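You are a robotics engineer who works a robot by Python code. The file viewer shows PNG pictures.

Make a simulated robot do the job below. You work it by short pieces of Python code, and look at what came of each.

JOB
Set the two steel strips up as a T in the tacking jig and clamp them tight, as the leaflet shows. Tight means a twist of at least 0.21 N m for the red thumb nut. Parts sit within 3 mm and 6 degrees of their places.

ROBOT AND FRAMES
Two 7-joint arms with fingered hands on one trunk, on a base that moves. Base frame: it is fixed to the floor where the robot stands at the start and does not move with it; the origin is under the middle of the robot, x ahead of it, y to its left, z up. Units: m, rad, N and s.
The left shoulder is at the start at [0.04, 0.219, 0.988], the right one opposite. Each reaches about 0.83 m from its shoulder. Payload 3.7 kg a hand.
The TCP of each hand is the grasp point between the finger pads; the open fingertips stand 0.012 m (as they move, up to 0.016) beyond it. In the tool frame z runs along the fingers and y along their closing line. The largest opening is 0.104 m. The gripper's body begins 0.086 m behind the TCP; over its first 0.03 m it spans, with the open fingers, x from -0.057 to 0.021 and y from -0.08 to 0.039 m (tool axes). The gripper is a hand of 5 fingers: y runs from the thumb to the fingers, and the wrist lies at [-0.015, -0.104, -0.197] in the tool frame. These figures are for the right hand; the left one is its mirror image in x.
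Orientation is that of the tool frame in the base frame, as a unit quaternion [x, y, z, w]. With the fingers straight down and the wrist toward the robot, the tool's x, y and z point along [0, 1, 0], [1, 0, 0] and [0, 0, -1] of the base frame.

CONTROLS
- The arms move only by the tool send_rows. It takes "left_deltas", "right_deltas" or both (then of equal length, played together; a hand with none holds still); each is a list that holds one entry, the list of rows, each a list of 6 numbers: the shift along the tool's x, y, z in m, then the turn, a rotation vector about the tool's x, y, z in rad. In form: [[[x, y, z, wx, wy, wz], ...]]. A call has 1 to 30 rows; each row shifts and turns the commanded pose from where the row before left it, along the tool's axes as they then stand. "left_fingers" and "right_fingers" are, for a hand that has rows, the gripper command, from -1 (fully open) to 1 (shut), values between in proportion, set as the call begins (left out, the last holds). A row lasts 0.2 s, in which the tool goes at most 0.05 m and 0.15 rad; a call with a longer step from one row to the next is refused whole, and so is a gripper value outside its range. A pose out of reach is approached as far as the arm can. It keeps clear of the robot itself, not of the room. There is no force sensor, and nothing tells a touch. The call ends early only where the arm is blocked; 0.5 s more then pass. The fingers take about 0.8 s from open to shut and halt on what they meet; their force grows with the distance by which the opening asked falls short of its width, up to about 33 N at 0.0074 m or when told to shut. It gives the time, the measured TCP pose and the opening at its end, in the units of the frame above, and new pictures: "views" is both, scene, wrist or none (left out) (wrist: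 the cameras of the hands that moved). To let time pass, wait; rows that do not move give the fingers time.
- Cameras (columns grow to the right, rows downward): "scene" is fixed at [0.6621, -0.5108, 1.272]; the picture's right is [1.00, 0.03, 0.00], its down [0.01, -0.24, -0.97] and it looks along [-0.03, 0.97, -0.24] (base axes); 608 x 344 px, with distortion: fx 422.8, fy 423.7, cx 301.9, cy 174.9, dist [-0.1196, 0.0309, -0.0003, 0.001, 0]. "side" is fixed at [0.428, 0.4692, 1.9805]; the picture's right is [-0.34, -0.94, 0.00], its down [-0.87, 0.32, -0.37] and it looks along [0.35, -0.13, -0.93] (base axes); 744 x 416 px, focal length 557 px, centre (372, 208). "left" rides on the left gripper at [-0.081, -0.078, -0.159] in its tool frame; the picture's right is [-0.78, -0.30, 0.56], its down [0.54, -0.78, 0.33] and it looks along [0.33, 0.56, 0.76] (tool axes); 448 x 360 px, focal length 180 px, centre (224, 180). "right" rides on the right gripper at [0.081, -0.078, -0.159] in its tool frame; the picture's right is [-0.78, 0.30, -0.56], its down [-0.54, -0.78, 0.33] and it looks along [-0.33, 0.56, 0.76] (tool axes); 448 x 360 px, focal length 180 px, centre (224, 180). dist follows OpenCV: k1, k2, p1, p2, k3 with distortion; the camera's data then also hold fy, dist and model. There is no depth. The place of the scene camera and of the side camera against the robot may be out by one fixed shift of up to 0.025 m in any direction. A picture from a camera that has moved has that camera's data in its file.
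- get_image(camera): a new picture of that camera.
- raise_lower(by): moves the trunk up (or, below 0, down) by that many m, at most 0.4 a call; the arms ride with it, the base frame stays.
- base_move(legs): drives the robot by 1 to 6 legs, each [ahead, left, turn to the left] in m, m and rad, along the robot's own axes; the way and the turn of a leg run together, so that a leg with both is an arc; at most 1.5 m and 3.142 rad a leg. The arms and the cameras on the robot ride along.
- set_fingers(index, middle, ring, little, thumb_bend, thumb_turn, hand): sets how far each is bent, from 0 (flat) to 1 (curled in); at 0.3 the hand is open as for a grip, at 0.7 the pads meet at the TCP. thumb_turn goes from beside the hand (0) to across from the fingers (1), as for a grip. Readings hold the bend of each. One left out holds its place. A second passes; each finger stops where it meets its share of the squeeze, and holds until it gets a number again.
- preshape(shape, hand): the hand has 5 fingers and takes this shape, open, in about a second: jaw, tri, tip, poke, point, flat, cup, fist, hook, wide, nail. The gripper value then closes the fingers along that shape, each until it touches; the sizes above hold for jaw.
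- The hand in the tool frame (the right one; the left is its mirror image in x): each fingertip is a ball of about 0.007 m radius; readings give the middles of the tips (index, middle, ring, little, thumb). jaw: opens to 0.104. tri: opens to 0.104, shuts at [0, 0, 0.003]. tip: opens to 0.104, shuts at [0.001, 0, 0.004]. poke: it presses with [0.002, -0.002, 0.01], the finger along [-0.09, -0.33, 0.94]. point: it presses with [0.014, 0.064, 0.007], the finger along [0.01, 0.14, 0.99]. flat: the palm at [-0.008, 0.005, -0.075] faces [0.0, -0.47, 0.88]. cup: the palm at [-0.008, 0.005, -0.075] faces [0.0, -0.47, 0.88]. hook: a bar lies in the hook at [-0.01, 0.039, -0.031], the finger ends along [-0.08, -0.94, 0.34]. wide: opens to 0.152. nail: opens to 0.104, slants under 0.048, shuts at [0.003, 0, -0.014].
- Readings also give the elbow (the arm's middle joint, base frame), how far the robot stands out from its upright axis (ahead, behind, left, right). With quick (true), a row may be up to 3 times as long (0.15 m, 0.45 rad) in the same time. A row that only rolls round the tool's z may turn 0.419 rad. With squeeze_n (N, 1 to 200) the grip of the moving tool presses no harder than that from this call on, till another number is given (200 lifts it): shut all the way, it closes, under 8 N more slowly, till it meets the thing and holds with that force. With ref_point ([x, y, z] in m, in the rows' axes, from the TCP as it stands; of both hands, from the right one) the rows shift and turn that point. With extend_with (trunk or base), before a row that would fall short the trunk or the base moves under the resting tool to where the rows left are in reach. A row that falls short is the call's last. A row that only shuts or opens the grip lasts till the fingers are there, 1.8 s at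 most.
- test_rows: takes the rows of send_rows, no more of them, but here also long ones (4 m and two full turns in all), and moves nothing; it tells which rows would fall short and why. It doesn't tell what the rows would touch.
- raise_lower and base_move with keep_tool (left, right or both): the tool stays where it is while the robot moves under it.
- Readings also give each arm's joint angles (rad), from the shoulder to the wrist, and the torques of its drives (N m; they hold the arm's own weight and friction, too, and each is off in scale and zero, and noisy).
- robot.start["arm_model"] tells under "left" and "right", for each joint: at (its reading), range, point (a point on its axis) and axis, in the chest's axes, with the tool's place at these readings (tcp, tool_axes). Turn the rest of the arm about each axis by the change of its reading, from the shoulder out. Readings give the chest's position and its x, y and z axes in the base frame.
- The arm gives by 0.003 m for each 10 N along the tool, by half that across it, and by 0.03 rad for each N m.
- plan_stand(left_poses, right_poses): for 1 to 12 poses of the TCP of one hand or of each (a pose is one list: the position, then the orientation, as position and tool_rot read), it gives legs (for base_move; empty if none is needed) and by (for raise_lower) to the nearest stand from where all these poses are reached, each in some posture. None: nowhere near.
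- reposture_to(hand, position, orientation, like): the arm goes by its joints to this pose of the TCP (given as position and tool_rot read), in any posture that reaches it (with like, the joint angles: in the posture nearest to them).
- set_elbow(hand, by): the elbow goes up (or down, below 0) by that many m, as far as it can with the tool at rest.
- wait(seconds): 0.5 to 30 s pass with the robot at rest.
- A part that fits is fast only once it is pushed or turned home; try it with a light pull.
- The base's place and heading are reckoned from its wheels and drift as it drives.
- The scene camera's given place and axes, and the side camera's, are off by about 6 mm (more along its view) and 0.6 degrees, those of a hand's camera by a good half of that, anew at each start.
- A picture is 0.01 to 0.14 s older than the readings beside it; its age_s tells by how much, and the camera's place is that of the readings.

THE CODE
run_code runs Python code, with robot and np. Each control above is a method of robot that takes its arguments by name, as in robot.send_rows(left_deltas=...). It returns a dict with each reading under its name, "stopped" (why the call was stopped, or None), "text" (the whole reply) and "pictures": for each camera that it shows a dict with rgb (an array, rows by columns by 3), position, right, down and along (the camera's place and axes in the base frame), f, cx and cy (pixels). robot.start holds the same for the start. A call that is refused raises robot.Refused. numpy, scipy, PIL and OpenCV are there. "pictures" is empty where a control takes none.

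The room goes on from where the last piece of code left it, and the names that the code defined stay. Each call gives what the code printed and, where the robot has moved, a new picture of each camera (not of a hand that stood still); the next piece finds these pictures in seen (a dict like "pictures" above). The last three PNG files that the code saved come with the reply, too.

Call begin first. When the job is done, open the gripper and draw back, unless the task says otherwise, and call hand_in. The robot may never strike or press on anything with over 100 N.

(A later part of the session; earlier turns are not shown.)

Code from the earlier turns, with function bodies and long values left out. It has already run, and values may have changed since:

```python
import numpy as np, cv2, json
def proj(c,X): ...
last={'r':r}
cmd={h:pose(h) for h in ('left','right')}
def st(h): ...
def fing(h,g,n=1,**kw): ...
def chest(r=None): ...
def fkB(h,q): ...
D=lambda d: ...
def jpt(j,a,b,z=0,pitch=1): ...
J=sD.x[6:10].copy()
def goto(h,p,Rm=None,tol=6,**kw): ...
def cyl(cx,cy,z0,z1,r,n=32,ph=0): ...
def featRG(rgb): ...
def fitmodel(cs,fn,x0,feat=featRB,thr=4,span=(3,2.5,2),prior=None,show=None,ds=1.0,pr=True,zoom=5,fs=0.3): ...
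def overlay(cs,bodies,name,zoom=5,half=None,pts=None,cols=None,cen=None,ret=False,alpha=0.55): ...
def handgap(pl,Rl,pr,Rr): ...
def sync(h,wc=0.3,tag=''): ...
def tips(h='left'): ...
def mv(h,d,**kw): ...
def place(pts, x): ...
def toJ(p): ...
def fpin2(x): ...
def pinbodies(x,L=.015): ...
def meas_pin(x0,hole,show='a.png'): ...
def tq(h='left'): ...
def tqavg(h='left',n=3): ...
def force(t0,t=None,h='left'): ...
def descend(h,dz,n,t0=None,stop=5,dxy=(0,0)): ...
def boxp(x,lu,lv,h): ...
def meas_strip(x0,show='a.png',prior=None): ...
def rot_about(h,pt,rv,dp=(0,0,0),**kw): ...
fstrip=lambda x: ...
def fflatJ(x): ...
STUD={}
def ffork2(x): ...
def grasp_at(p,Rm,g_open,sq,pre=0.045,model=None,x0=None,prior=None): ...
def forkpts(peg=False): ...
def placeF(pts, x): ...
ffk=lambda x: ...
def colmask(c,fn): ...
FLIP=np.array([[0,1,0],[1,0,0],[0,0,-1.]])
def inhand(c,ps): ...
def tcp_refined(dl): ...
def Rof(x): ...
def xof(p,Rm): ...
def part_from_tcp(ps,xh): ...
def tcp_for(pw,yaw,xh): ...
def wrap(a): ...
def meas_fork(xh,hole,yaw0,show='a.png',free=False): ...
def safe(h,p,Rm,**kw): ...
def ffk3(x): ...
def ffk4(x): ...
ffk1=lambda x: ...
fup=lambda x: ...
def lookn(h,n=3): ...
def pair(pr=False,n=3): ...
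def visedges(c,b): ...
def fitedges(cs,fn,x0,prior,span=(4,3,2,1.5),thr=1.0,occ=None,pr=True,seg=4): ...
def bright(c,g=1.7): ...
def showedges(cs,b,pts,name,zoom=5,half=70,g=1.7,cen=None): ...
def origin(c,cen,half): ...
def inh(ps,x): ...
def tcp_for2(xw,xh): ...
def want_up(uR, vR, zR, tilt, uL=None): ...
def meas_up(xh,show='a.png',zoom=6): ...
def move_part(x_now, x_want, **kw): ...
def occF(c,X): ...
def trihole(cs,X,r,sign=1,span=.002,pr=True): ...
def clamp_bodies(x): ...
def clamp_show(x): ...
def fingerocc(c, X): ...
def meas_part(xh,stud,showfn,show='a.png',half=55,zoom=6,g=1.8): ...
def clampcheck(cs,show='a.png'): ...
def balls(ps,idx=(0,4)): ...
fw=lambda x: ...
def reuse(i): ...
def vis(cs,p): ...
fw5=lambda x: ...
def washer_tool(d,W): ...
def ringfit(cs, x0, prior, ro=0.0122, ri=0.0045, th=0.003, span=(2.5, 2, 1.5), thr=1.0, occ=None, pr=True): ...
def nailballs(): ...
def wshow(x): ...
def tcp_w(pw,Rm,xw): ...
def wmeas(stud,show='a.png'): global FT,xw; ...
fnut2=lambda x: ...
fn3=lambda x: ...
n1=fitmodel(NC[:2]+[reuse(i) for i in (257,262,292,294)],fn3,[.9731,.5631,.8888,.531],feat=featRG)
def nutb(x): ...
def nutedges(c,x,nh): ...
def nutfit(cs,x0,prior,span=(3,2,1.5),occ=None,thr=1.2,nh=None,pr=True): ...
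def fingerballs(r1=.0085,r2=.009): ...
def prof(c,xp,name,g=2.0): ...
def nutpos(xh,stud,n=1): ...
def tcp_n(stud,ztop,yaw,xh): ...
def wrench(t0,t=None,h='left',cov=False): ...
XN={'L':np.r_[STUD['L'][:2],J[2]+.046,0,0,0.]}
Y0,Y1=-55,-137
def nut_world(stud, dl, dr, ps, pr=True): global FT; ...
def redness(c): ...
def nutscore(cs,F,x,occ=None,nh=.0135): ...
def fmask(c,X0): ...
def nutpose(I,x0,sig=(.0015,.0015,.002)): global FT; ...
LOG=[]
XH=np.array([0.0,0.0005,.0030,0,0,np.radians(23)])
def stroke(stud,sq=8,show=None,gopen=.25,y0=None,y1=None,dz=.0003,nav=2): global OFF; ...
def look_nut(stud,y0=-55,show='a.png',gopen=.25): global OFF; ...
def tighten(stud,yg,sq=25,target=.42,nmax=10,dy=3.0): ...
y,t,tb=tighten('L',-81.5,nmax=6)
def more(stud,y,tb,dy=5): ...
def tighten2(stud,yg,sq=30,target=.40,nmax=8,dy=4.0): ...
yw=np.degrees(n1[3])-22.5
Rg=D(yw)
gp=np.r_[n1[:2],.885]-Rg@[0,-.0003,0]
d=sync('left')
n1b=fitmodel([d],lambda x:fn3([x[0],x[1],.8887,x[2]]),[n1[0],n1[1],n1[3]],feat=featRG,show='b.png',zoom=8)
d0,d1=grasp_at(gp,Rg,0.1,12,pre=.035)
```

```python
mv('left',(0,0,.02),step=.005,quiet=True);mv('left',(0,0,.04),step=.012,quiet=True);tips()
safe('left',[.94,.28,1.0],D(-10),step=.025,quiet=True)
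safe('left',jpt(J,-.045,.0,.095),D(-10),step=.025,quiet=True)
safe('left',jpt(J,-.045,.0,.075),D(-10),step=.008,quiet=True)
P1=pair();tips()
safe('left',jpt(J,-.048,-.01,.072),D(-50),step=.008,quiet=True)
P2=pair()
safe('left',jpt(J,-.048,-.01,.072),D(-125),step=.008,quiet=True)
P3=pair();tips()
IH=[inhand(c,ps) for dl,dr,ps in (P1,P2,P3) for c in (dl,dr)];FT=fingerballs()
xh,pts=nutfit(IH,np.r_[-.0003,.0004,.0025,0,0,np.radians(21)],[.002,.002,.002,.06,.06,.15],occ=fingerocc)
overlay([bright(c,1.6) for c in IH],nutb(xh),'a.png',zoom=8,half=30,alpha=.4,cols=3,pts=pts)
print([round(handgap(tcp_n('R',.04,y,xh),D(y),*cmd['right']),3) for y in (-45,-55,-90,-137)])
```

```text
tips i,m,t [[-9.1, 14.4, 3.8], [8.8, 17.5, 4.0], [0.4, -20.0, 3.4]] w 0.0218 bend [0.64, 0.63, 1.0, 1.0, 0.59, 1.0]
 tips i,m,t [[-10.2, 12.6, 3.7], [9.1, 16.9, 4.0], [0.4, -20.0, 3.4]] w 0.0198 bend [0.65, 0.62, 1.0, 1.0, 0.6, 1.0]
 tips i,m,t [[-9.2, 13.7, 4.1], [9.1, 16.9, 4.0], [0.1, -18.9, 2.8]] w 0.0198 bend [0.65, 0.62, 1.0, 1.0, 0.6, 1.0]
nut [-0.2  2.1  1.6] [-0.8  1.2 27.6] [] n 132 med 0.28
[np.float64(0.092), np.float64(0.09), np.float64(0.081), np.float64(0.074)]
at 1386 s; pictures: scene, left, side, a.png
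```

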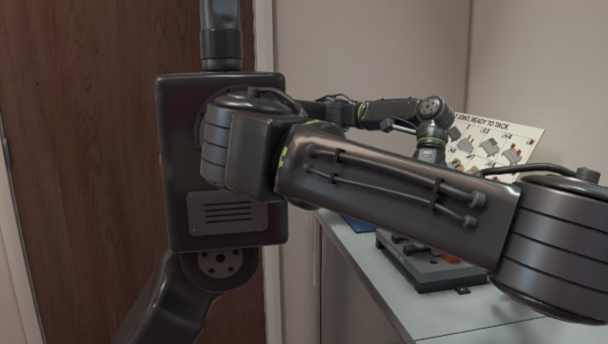

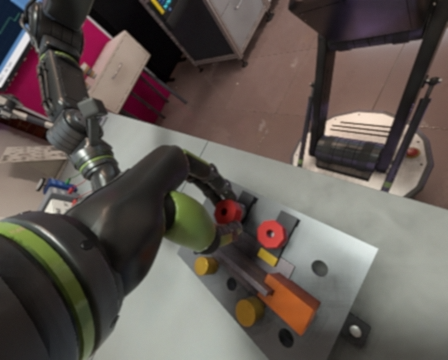

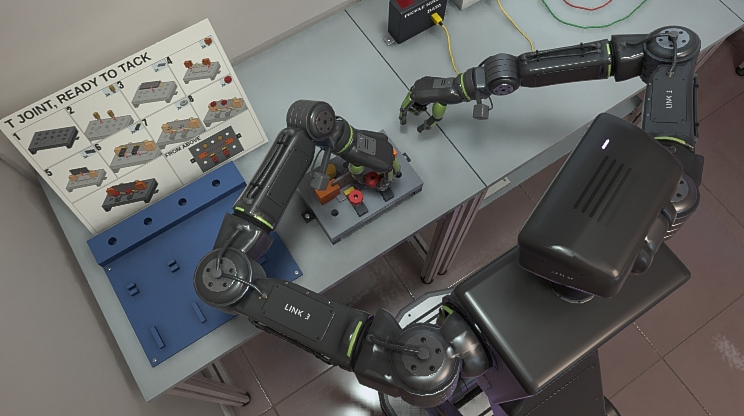

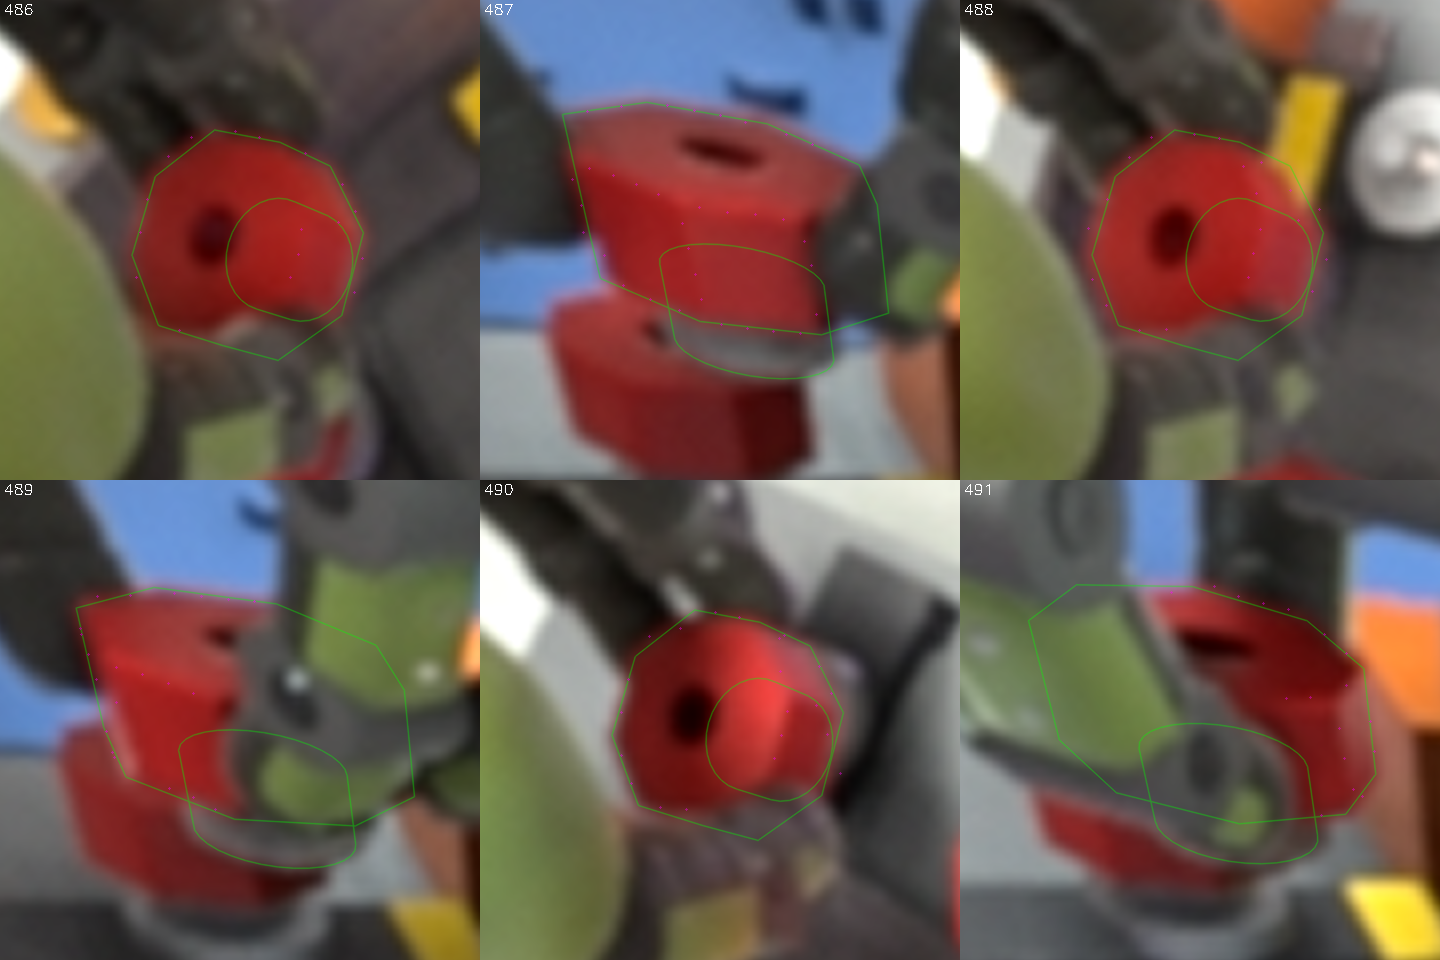

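```python
OFF=np.zeros(3);TQ0={};E=[]
safe('left',tcp_n('R',.07,-45,xh),D(-45),step=.005,quiet=True)
for yaw in (-45,-75,-105,-135):
    safe('left',tcp_n('R',.06,yaw,xh),D(yaw),step=.005,quiet=True)
    e,x,ps,dl,ym=nutpos(xh,'R');TQ0[yaw]=tqavg(n=3);E.append(e-[0,0,60])
    print(yaw,np.round(e,1),'tilt',np.round(np.degrees(x[3:5]),1),'yaw',round(ym,1),'q',np.round(last['r']['left_joint angles'],2))
OFF=-np.mean(E,0)/1000
goto('left',tcp_n('R',.0535,-45,xh),D(-45),step=.003,quiet=True)
dl,dr,ps=pair();FT=fingerballs()
xn,pts=nutfit([inhand(dl,ps),inhand(dr,ps)],xh,[.001,.001,.001,.03,.03,.1],occ=fingerocc,span=(2,1.5))
for xx in (xh,xn):
    x=part_from_tcp(ps,xx);print(np.round((toJ(x[:3])-toJ(STUD['R'])*[1,1,0])*1000,1))
overlay([bright(dl,1.6),bright(dr,1.6)],nutb(x)+[cyl(*STUD['R'][:2],J[2]+.02,STUD['R'][2],.004)],'a.png',zoom=10,half=36,alpha=.3)
```

```text
-45 [ 0.4 -0.6 60.4] tilt [0.2 1.4] yaw -45.1 q [ 1.44  0.74 -1.53  2.22  1.02 -1.1   0.79]
-75 [ 1.  -0.  60.7] tilt [1.  1.1] yaw -74.7 q [ 1.47  0.76 -1.55  2.05  1.5  -0.92 -0.03]
-105 [ 0.3 -0.4 60.9] tilt [1.3 0.4] yaw -104.9 q [ 1.4   0.67 -1.47  1.83  1.88 -1.11 -0.78]
-135 [ 1.  -0.1 60.7] tilt [ 1.3 -0.3] yaw -134.6 q [ 1.41  0.51 -1.45  1.6   2.05 -1.43 -1.31]
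nut [-0.3  2.   1.3] [-1.   0.  29.6] [] n 43 med 0.26
[ 0.1  0.1 54.3]
[-0.1  0.1 54.1]
at 1406 s; pictures: scene, left, side, a.png
```

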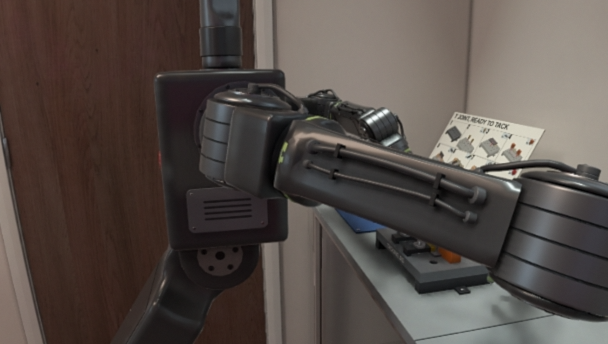

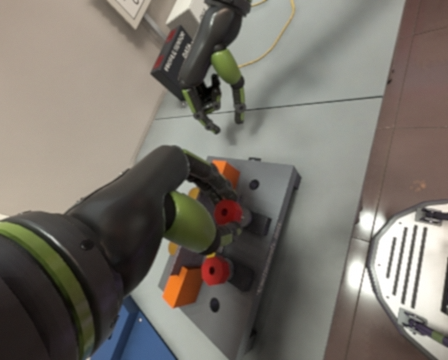

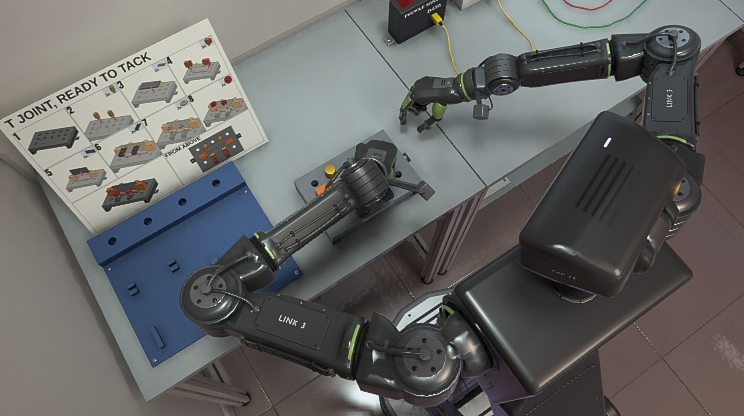

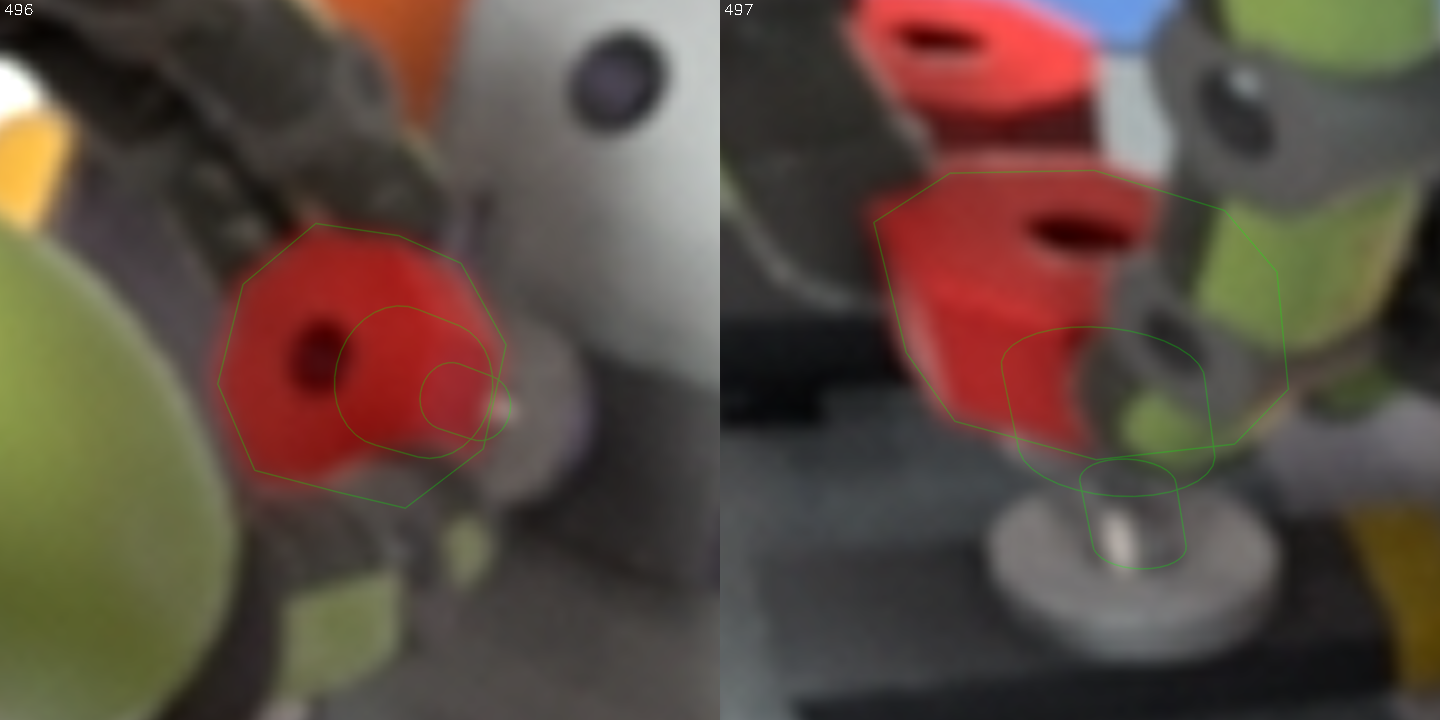

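```python
goto('left',tcp_n('R',.0535,-50,xh),D(-50),step=.003,quiet=True)
t0=tqavg(n=3);zc=.0535
for i in range(12):
    zc-=.001;goto('left',tcp_n('R',zc,-50,xh),D(-50),step=.002,quiet=True)
    e,x,ps,dl,ym=nutpos(xh,'R');F=force(t0)
    print('cmd %.1f'%(zc*1000),np.round(e,1),'F',np.round(F,1))
    if F[2]>3.5: break
dl,dr,ps=pair();FT=fingerballs()
xn,pts=nutfit([inhand(dl,ps),inhand(dr,ps)],xh,[.001,.001,.001,.03,.03,.1],occ=fingerocc,span=(2,1.5))
x=part_from_tcp(ps,xn);print(np.round((toJ(x[:3])-toJ(STUD['R'])*[1,1,0])*1000,1))
overlay([bright(dl,1.6),bright(dr,1.6)],nutb(x)+[cyl(*STUD['R'][:2],J[2]+.02,STUD['R'][2],.004)],'a.png',zoom=8,half=46,alpha=.3)
```

```text
cmd 52.5 [-0.3  0.8 52.3] F [-0.1  0.3  0.4]
cmd 51.5 [-0.4  0.6 51.3] F [ 0.2  0.1 -0.2]
cmd 50.5 [ 0.1  1.3 50.1] F [ 0.3  0.1 -0. ]
cmd 49.5 [ 0.   1.1 49.6] F [-0.1  0.2  1.3]
cmd 48.5 [ 0.   0.9 49.6] F [0.  0.2 2.3]
cmd 47.5 [ 0.1  0.8 49.3] F [-0.2  0.9  5.2]
nut [-0.5  2.2  2.3] [-4.3  0.6 26.8] [] n 38 med 0.19
[-0.  1. 50.]
at 1414 s; pictures: scene, left, side, a.png
```

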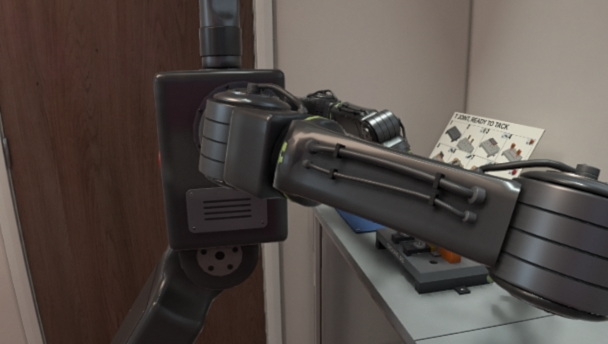

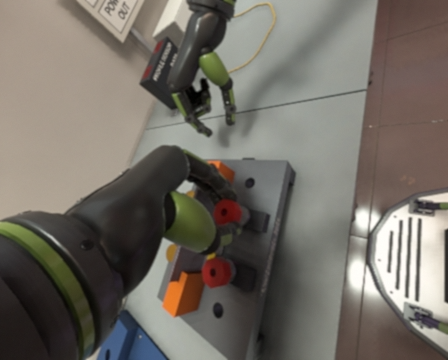

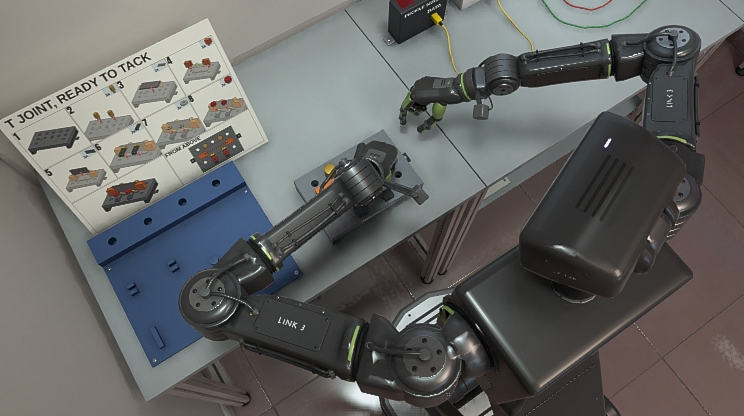

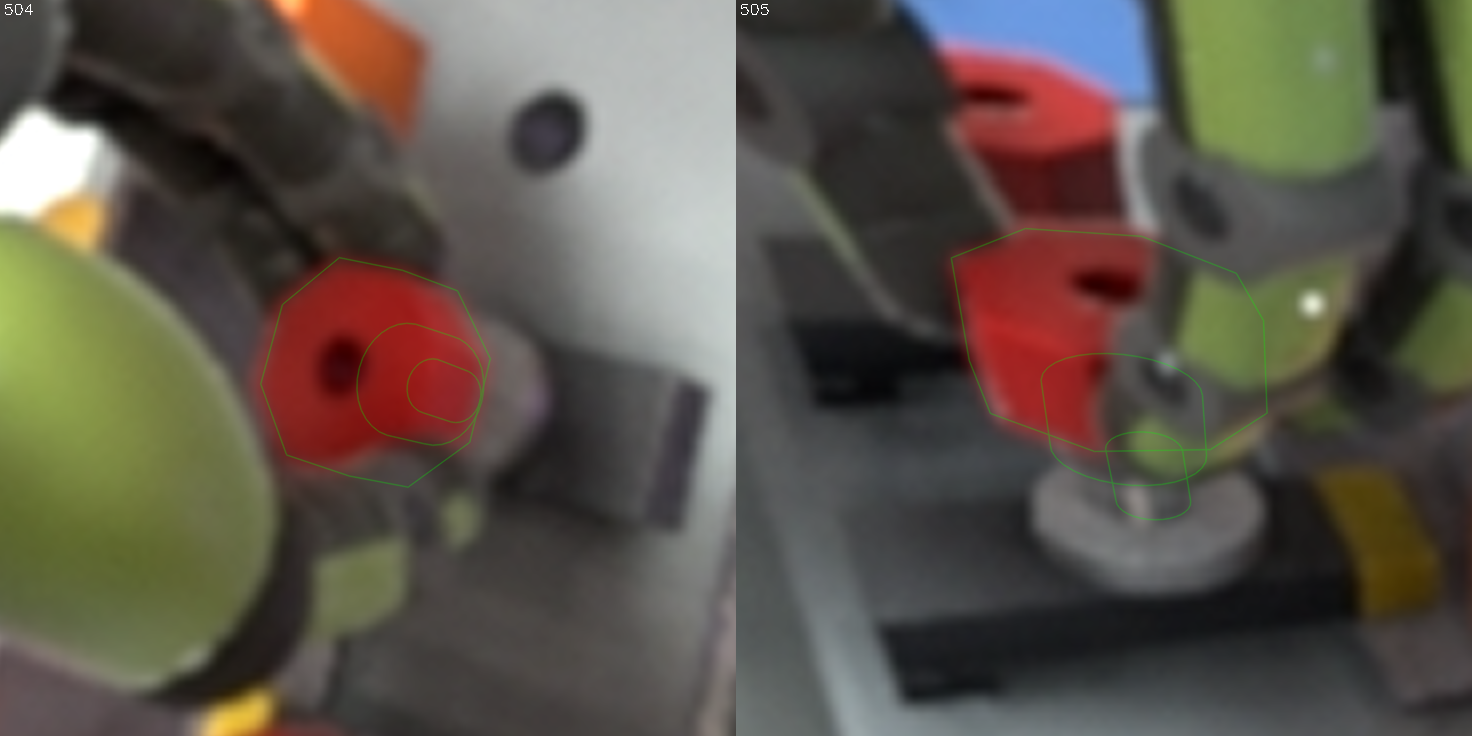

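```python
zc=.0525;goto('left',tcp_n('R',zc,-50,xh),D(-50),step=.002,quiet=True)
dl,dr,ps=pair();FT=fingerballs()
xn,pts=nutfit([inhand(dl,ps),inhand(dr,ps)],xh,[.001,.001,.001,.05,.05,.1],occ=fingerocc,span=(2,1.5))
x=part_from_tcp(ps,xn);print(np.round((toJ(x[:3])-toJ(STUD['R'])*[1,1,0])*1000,1),np.round(np.degrees(x[3:5]),1))
OFF=OFF+[0,-.0014,0]
goto('left',tcp_n('R',zc,-50,xh),D(-50),step=.002,quiet=True);t0=tqavg(n=3)
for i in range(10):
    zc-=.001;goto('left',tcp_n('R',zc,-50,xh),D(-50),step=.002,quiet=True)
    e,x,ps,dl,ym=nutpos(xh,'R');F=force(t0)
    print('cmd %.1f'%(zc*1000),np.round(e,1),'F',np.round(F,1))
    if F[2]>3.5: break
dl,dr,ps=pair();FT=fingerballs()
xn,pts=nutfit([inhand(dl,ps),inhand(dr,ps)],xh,[.001,.001,.001,.03,.03,.1],occ=fingerocc,span=(2,1.5))
x=part_from_tcp(ps,xn);print(np.round((toJ(x[:3])-toJ(STUD['R'])*[1,1,0])*1000,1))
overlay([bright(dl,1.6),bright(dr,1.6)],nutb(x)+[cyl(*STUD['R'][:2],J[2]+.02,STUD['R'][2],.004)],'a.png',zoom=8,half=46,alpha=.3)
```

```text
nut [-0.4  2.4  1.7] [-4.3  0.3 28.7] [] n 41 med 0.22
[ 0.2  1.1 52.1] [-2.5  3.5]
cmd 51.5 [ 0.1 -0.7 51.4] F [ 0.1 -0.  -0. ]
cmd 50.5 [ 0.2 -0.9 50.4] F [-0.   0.2  0.5]
cmd 49.5 [ 0.3 -1.2 49.2] F [ 0.1 -0.2 -0.3]
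cmd 48.5 [ 0.2 -1.2 48.3] F [-0.3  0.3  0.1]
cmd 47.5 [-0.1 -0.9 46.8] F [-1.   0.6 -1.5]
cmd 46.5 [-0.2 -0.9 46.7] F [-0.7  0.4 -1. ]
cmd 45.5 [-0.3 -0.9 46.4] F [-0.8  0.8  2.3]
cmd 44.5 [-0.4 -0.9 46.2] F [-0.7  0.9  4.1]
nut [-0.5  2.7  2.2] [-4.7 -1.1 31.5] [] n 40 med 0.21
[-0.1 -0.4 46.9]
at 1425 s; pictures: scene, left, side, a.png
```

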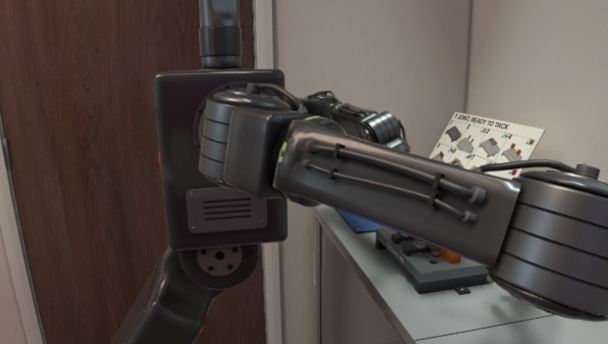

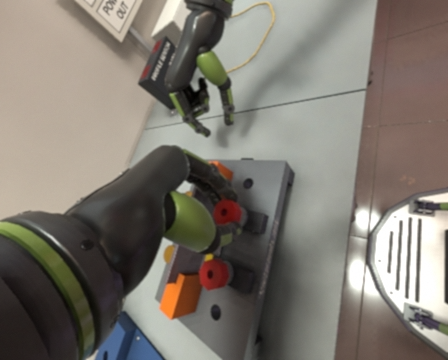

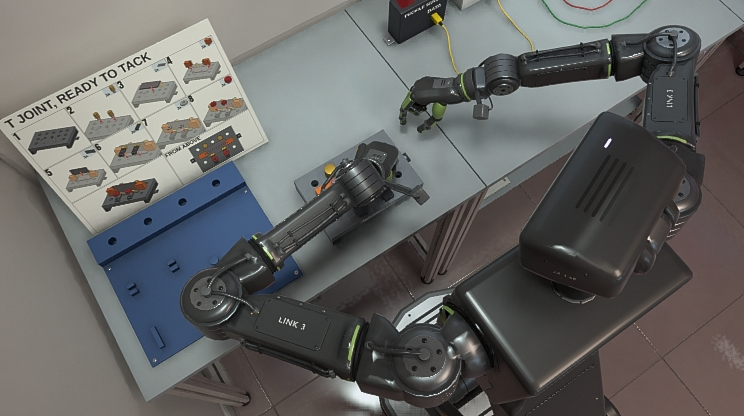

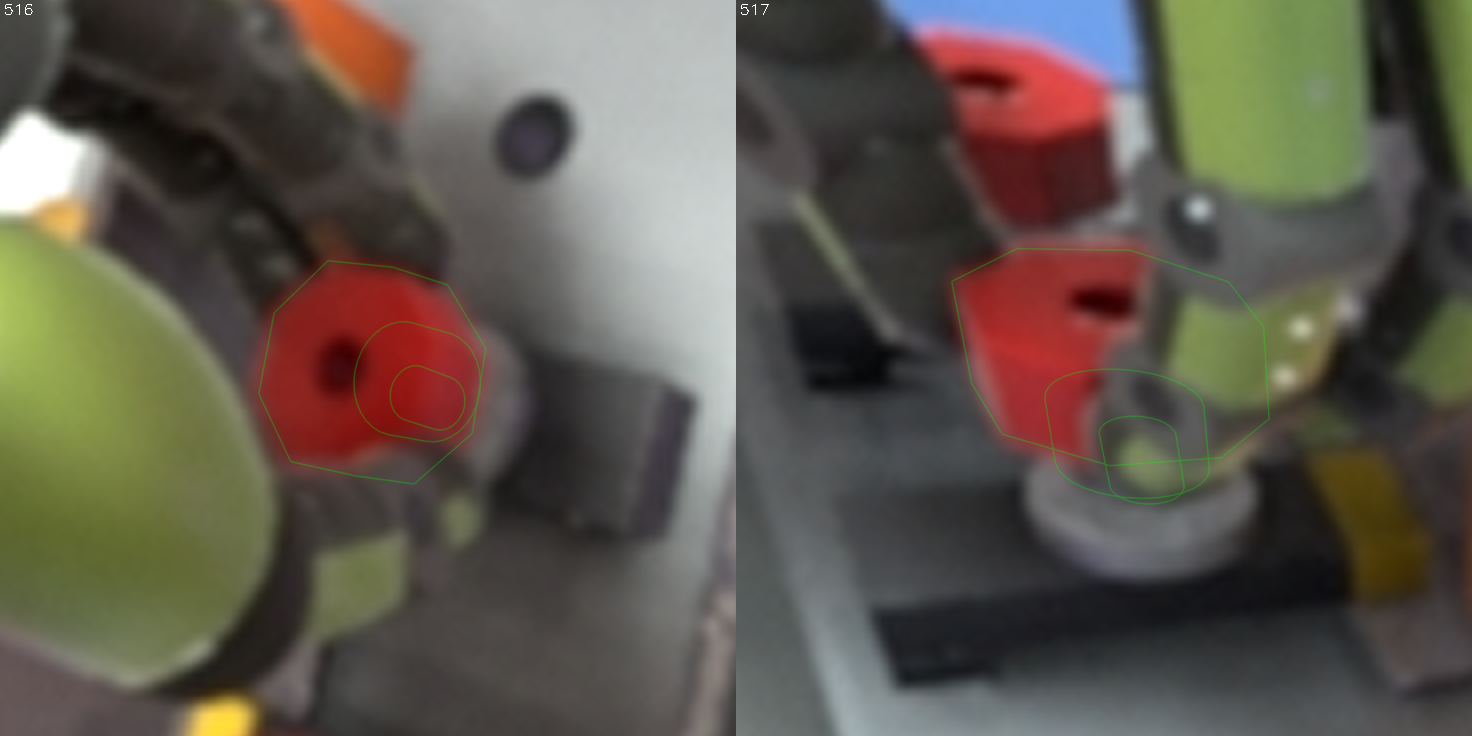

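```python
for yaw,zt in ((-75,.0449),(-105,.0448),(-135,.0447)):
    goto('left',tcp_n('R',zt,yaw,xh),D(yaw),step=.003,astep=.1,quiet=True)
    e,x,ps,dl,ym=nutpos(xh,'R');t=tqavg(n=2)
    print(yaw,np.round(e,1),'yaw',round(ym,1),'W',np.round(wrench(np.array(TQ0[yaw]),t),2))
for zt in (.046,.0473,.0485,.0495):
    goto('left',tcp_n('R',zt,-135,xh),D(-135),step=.002,quiet=True)
    e,x,ps,dl,ym=nutpos(xh,'R');t=tqavg(n=2);W=wrench(np.array(TQ0[-135]),t)
    print(zt,np.round(e,1),'W',np.round(W,2))
    if W[2]<-3: break
goto('left',tcp_n('R',.046,-135,xh),D(-135),step=.002,quiet=True)
dl,dr,ps=pair();x=part_from_tcp(ps,xn)
overlay([bright(dl,1.6),bright(dr,1.6)],nutb(x),'a.png',zoom=8,half=46,alpha=.3)
```

```text
-75 [-0.4 -0.5 45.3] yaw -75.0 W [-0.6   0.75  2.6   0.05  0.04  0.05]
-105 [-0.8 -0.2 45.6] yaw -105.0 W [-0.56  1.3   2.94 -0.01 -0.04  0.08]
-135 [-0.5 -0.1 45.9] yaw -135.1 W [-1.84  4.38  2.95 -0.07  0.04  0.07]
0.046 [-0.7 -0.  46. ] W [-0.6   3.55  1.1  -0.07  0.04  0.04]
0.0473 [-0.8  0.  46.3] W [-0.18  2.69 -1.07  0.02  0.04 -0.  ]
0.0485 [-0.8  0.1 46.6] W [ 0.08  2.64 -2.8  -0.04  0.05 -0.  ]
0.0495 [-0.4  0.3 47.2] W [-1.84  1.56 -5.7  -0.06  0.1   0.02]
at 1443 s; pictures: scene, left, side, a.png
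```

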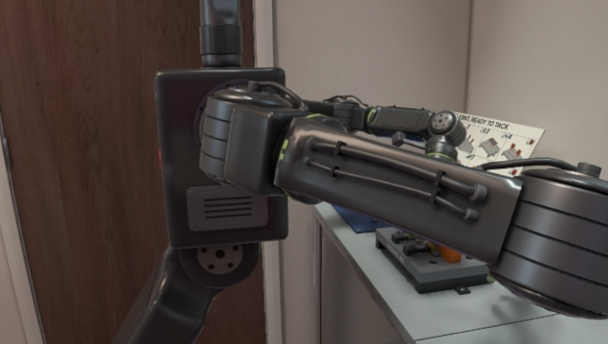

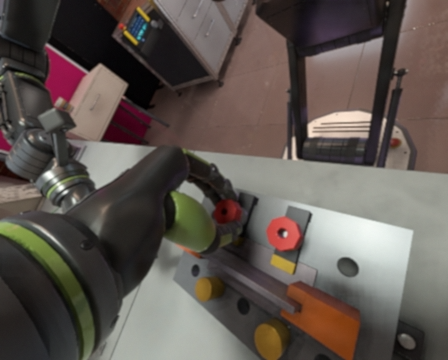

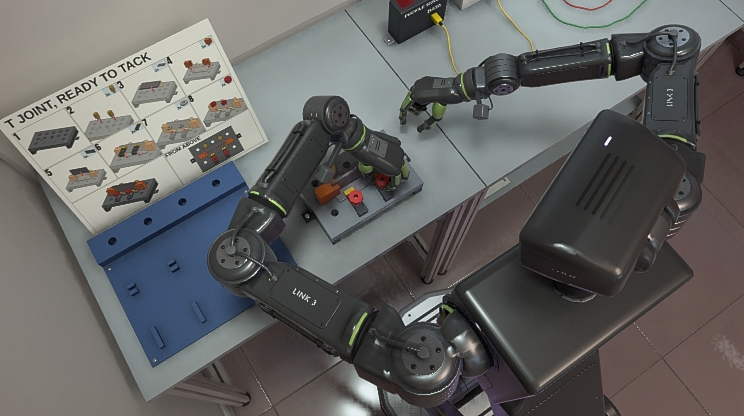

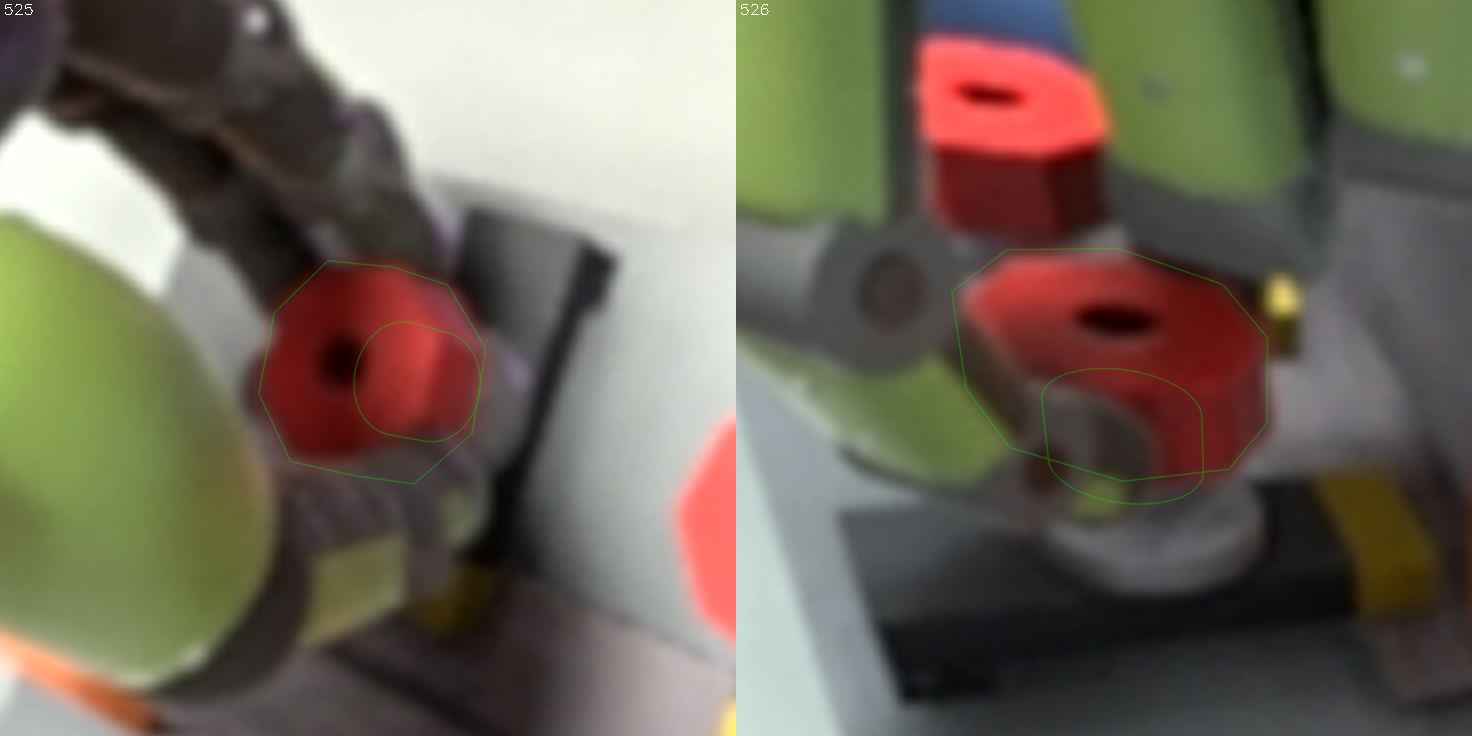

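```python
XN['R']=np.r_[STUD['R'][:2],J[2]+.0461,0,0,0.]
fing('left',.25,n=4)
Y0=-66
for i in range(5):
    W=stroke('R',show='a.png',dz=.00025)
    if W[5]>.15: break
st('left')
```

```text
nut [ 0.2 -0.4 46.6] world ph 33 tcperr [-0.4 -0.8 -0.1] | w 20.4 18.6 | end [-0.1 -0.4 46.7] yaw -136.8 W [-1.87  1.24 -3.28  0.07 -0.03  0.  ] dt567 [ 0.2   0.5  -0.08]
nut [-0.7 -0.1 47.1] world ph 6 tcperr [ 0.6 -0.4  0.5] | w 21.8 22.1 | end [-0.4  0.  46.9] yaw -136.8 W [-1.32  1.23 -0.32  0.02  0.02 -0.03] dt567 [-0.08  0.43 -0.05]
nut [ 0.6 -0.4 46. ] world ph 34 tcperr [-0.1 -0.5  1.3] | w 22.3 20.6 | end [-0.  -0.  45.6] yaw -136.8 W [-1.27  0.4  -2.51 -0.03  0.03  0.04] dt567 [ 0.04  0.21 -0.05]
nut [-0.6 -0.4 46.5] world ph 6 tcperr [ 0.1 -0.8 -0.2] | w 19.9 19.6 | end [-0.5  0.6 46.2] yaw -136.7 W [-0.58  0.19 -0.83  0.07  0.05  0.02] dt567 [ 0.    0.18 -0.08]
nut [-1.  -0.3 46.8] world ph 34 tcperr [-0.3  0.2 -0.4] | w 19.7 19.6 | end [ 0.1 -0.2 46.9] yaw -136.8 W [ 1.83  0.67 -0.29  0.03  0.05  0.03] dt567 [ 0.37 -0.06 -0.  ]
left p [0.9289 0.0835 0.9485] err mm [ 0.5 -1.2  2.3] deg [-0.37 -0.18  0.31] w 0.0376 elb [0.85 0.39 1.16] q [ 1.42  0.5  -1.55  1.58  2.07 -1.37 -1.4 ]
at 1503 s; pictures: scene, left, side, a.png
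```

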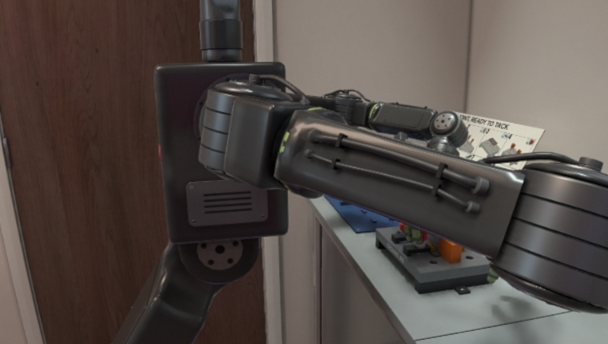

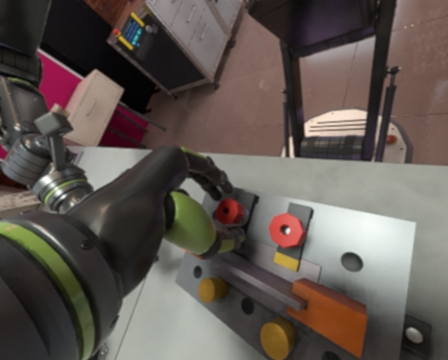

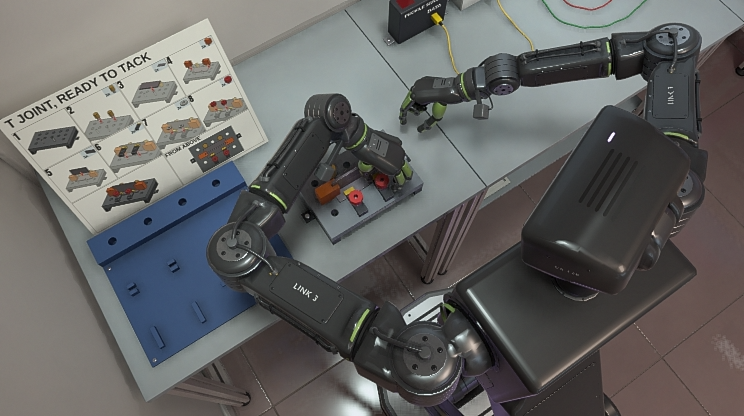

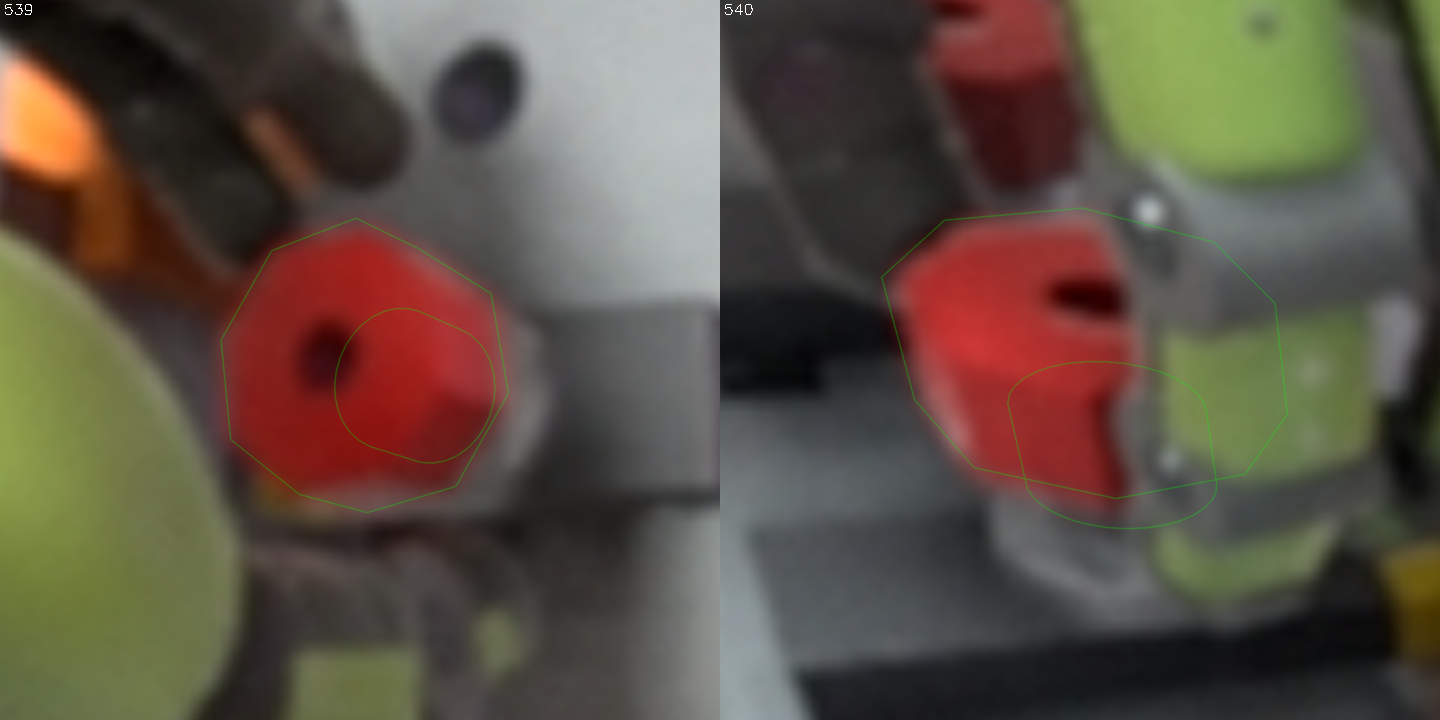

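```python
def nutz(stud,dr,z0):
    ax=STUD[stud][:2]+[.0003,-.0005];q=proj(dr,np.r_[ax,z0])[0];f=dr.get('rgbf',dr['rgb']).astype(np.float32)[...,0]
    for it in range(3):
        yy,xx=np.mgrid[int(q[1])-4:int(q[1])+6,int(q[0])-7:int(q[0])+9];v=f[yy,xx];ins=((xx-q[0])/6.5)**2+((yy-q[1])/3.6)**2<1
        lo=v[ins].min();hi=np.percentile(v[ins],80);w=np.clip((lo+hi)/2-v,0,None)*ins;q=np.array([(w*xx).sum(),(w*yy).sum()])/w.sum()
    zs=z0+np.linspace(-.005,.005,201);d=np.linalg.norm(proj(dr,np.c_[np.tile(ax,(201,1)),zs])-q,axis=1)
    return zs[d.argmin()],d.min()
def stroke(stud,sq=8,show=None,gopen=.25,y0=None,y1=None,dz=.0003,nav=2):
    global OFF
    y0=Y0 if y0 is None else y0;y1=Y1 if y1 is None else y1
    z=XN[stud][2]-J[2]
    goto('left',tcp_n(stud,z,y0,XH),D(y0),step=.003,quiet=True,left_fingers=gopen)
    e,x,ps,dl,ym=nutpos(XH,stud)
    err=ps[0]-(np.r_[STUD[stud][:2]+[.0001,-.0003],XN[stud][2]]-(D(y0)@FLIP)@XH[:3]);OFF=OFF-err*np.array([.6,.6,.8])
    if np.abs(err).max()>.0007: goto('left',tcp_n(stud,z,y0,XH),D(y0),step=.003,quiet=True)
    fing('left',1,squeeze_n=sq);w0=last['r']['left_grip_width']
    goto('left',tcp_n(stud,z-dz,y1,XH),D(y1),step=.003,astep=.12,quiet=True,tol=9)
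    e,x,ps,dl,ym=nutpos(XH,stud);t=tqavg(n=nav);w1=last['r']['left_grip_width']
    fing('left',gopen,n=3);tb=tqavg(n=nav);W=wrench(tb,t)
    dl,dr,ps=pair(n=2);zn,res=nutz(stud,dr,XN[stud][2]-dz)
    XN[stud][2]=.5*(XN[stud][2]-dz)+.5*zn
    xi,o=nutpose([inhand(dl,ps),inhand(dr,ps)],inh(ps,np.r_[XN[stud][:3],0,0,0]),sig=(.001,.001,.0005));xw_=part_from_tcp(ps,xi)
    if show: overlay([bright(dl,1.6),bright(dr,1.6)],nutb(xw_)+[cyl(*xw_[:2],zn,zn,.004)],show,zoom=10,half=36,alpha=.3)
    print('tcperr',np.round(err*1000,1),'w %.1f %.1f'%(w0*1000,w1*1000),'end',np.round(e,1),'yaw %.1f'%ym,'W',np.round(W,2),'| z %.1f (%.1f px) ph %.0f'%((zn-J[2])*1000,res,np.degrees(xw_[5])%45))
    LOG.append((stud,xw_,W,t,tb));return W
dl,dr,ps=pair(n=2)
zn,res=nutz('R',dr,J[2]+.045);print((zn-J[2])*1000,res);XN['R'][2]=zn
print((nutz('L',dr,J[2]+.0416)[0]-J[2])*1000,chest()[0])
for i in range(5):
    W=stroke('R',show='a.png',dz=.00025)
    if W[5]>.15: break
st('left');print(chest()[0])
```

```text
45.44999999999999 0.16031043898047778
42.10000000000002 [0.5341 0.0368 1.2084]
tcperr [-0.4  0.8  0.7] w 21.6 20.5 end [ 0.3  0.2 45.4] yaw -136.7 W [-0.64  1.86 -1.08 -0.09  0.01  0.06] | z 45.3 (0.6 px) ph 28
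tcperr [ 0.6 -0.5  0.3] w 20.4 19.6 end [ 0.1 -0.6 45.7] yaw -136.6 W [-0.94 -2.17 -0.77  0.06  0.04 -0.04] | z 45.0 (0.3 px) ph 9
tcperr [0.3 1.1 0.9] w 20.1 19.2 end [-0.5  0.2 45.1] yaw -137.1 W [-1.66  2.71  0.41 -0.03  0.1   0.05] | z 44.8 (1.0 px) ph 30
tcperr [-1.  -0.9 -0.4] w 20.5 21.6 end [ 0.6 -0.  44.4] yaw -137.0 W [ 0.37  0.43 -0.64  0.08  0.02  0.03] | z 44.5 (0.8 px) ph 7
tcperr [0.2 0.7 0. ] w 23.5 22.5 end [ 0.3 -0.5 45.1] yaw -136.8 W [-1.52  4.44 -1.14  0.07  0.02  0.04] | z 44.3 (0.1 px) ph 27
left p [0.9283 0.0838 0.9459] err mm [-0.3 -0.1  2.8] deg [-0.16 -0.04  0.42] w 0.0395 elb [0.86 0.39 1.18] q [ 1.46  0.49 -1.64  1.57  2.12 -1.32 -1.44]
[0.5342 0.0382 1.2142]
at 1568 s; pictures: scene, side, a.png
```

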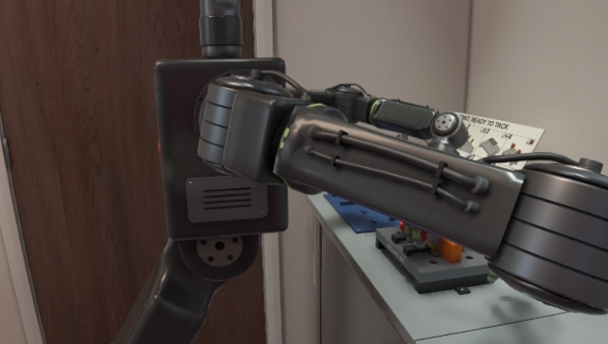

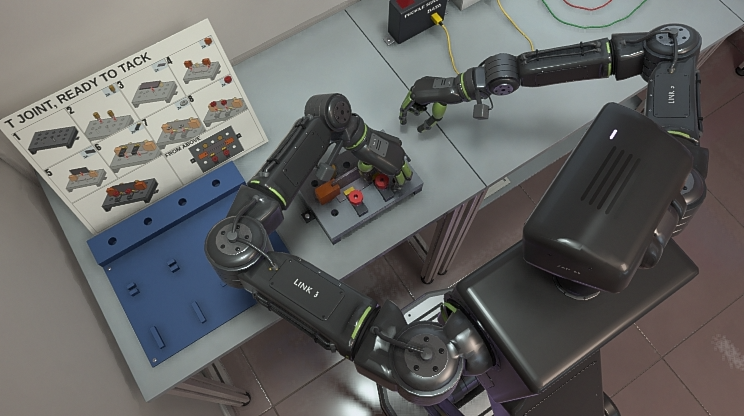

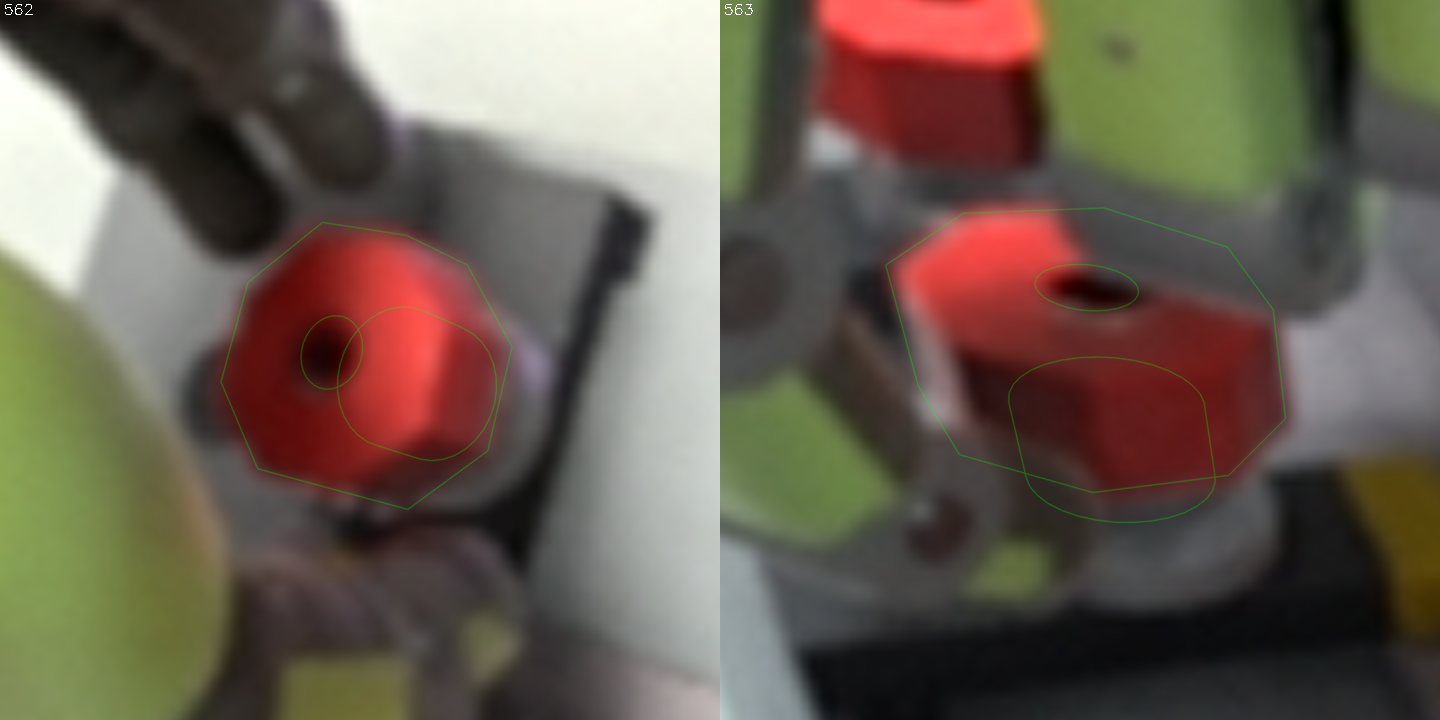

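```python
_nutz=nutz
def nutz(stud,dr,z0):
    z,r=_nutz(stud,dr,z0)
    return (z,r) if abs(z-z0)<.0007 else (z0,-1)
for i in range(7):
    W=stroke('R',show='a.png',dz=.00025)
    if W[5]>.15: break
st('left');print(chest()[0])
```

```text
tcperr [-0.5  0.9  0.4] w 22.8 22.1 end [ 0.4 -1.2 44.5] yaw -137.0 W [-0.83 -1.59 -0.54  0.01 -0.02  0.02] | z 44.1 (0.6 px) ph 9
tcperr [ 0.1 -0.7  0. ] w 22.3 22.1 end [-0.7 -0.2 44. ] yaw -137.0 W [-3.28  0.06  0.76 -0.01  0.04  0.05] | z 43.8 (1.3 px) ph 30
tcperr [0.9 0.7 0.3] w 23.3 21.8 end [-0.2 -1.2 44.2] yaw -136.9 W [ 2.28 -1.03  0.34 -0.04 -0.09  0.11] | z 43.8 (0.9 px) ph 10
tcperr [-0.  -0.4  0.3] w 21.8 20.3 end [-0.8  0.2 44.1] yaw -136.9 W [-3.12 -0.63 -1.1   0.04 -0.04  0.07] | z 43.6 (0.1 px) ph 29
tcperr [0.5 0.1 0.1] w 22.5 19.7 end [ 0.1 -0.8 43.8] yaw -137.0 W [ 1.89 -1.74 -0.76 -0.04 -0.03  0.06] | z 43.2 (0.7 px) ph 7
tcperr [-0.8 -0.1  1.1] w 23.1 21.3 end [ 0.7  0.2 43.4] yaw -137.0 W [-2.54  2.23 -0.54 -0.07 -0.03  0.03] | z 42.9 (0.0 px) ph 28
tcperr [ 0.5 -0.3  0.6] w 23.7 22.6 end [-0.2 -0.8 42.8] yaw -136.9 W [-0.41 -1.45  3.    0.04 -0.01  0.01] | z 43.1 (1.7 px) ph 10
left p [0.9279 0.0836 0.943 ] err mm [-0.2 -0.2  3.7] deg [-0.1   0.06  0.17] w 0.0388 elb [0.86 0.39 1.2 ] q [ 1.52  0.48 -1.74  1.56  2.18 -1.26 -1.48]
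[0.5334 0.0374 1.2167]
at 1652 s; pictures: scene, left, side, a.png
```

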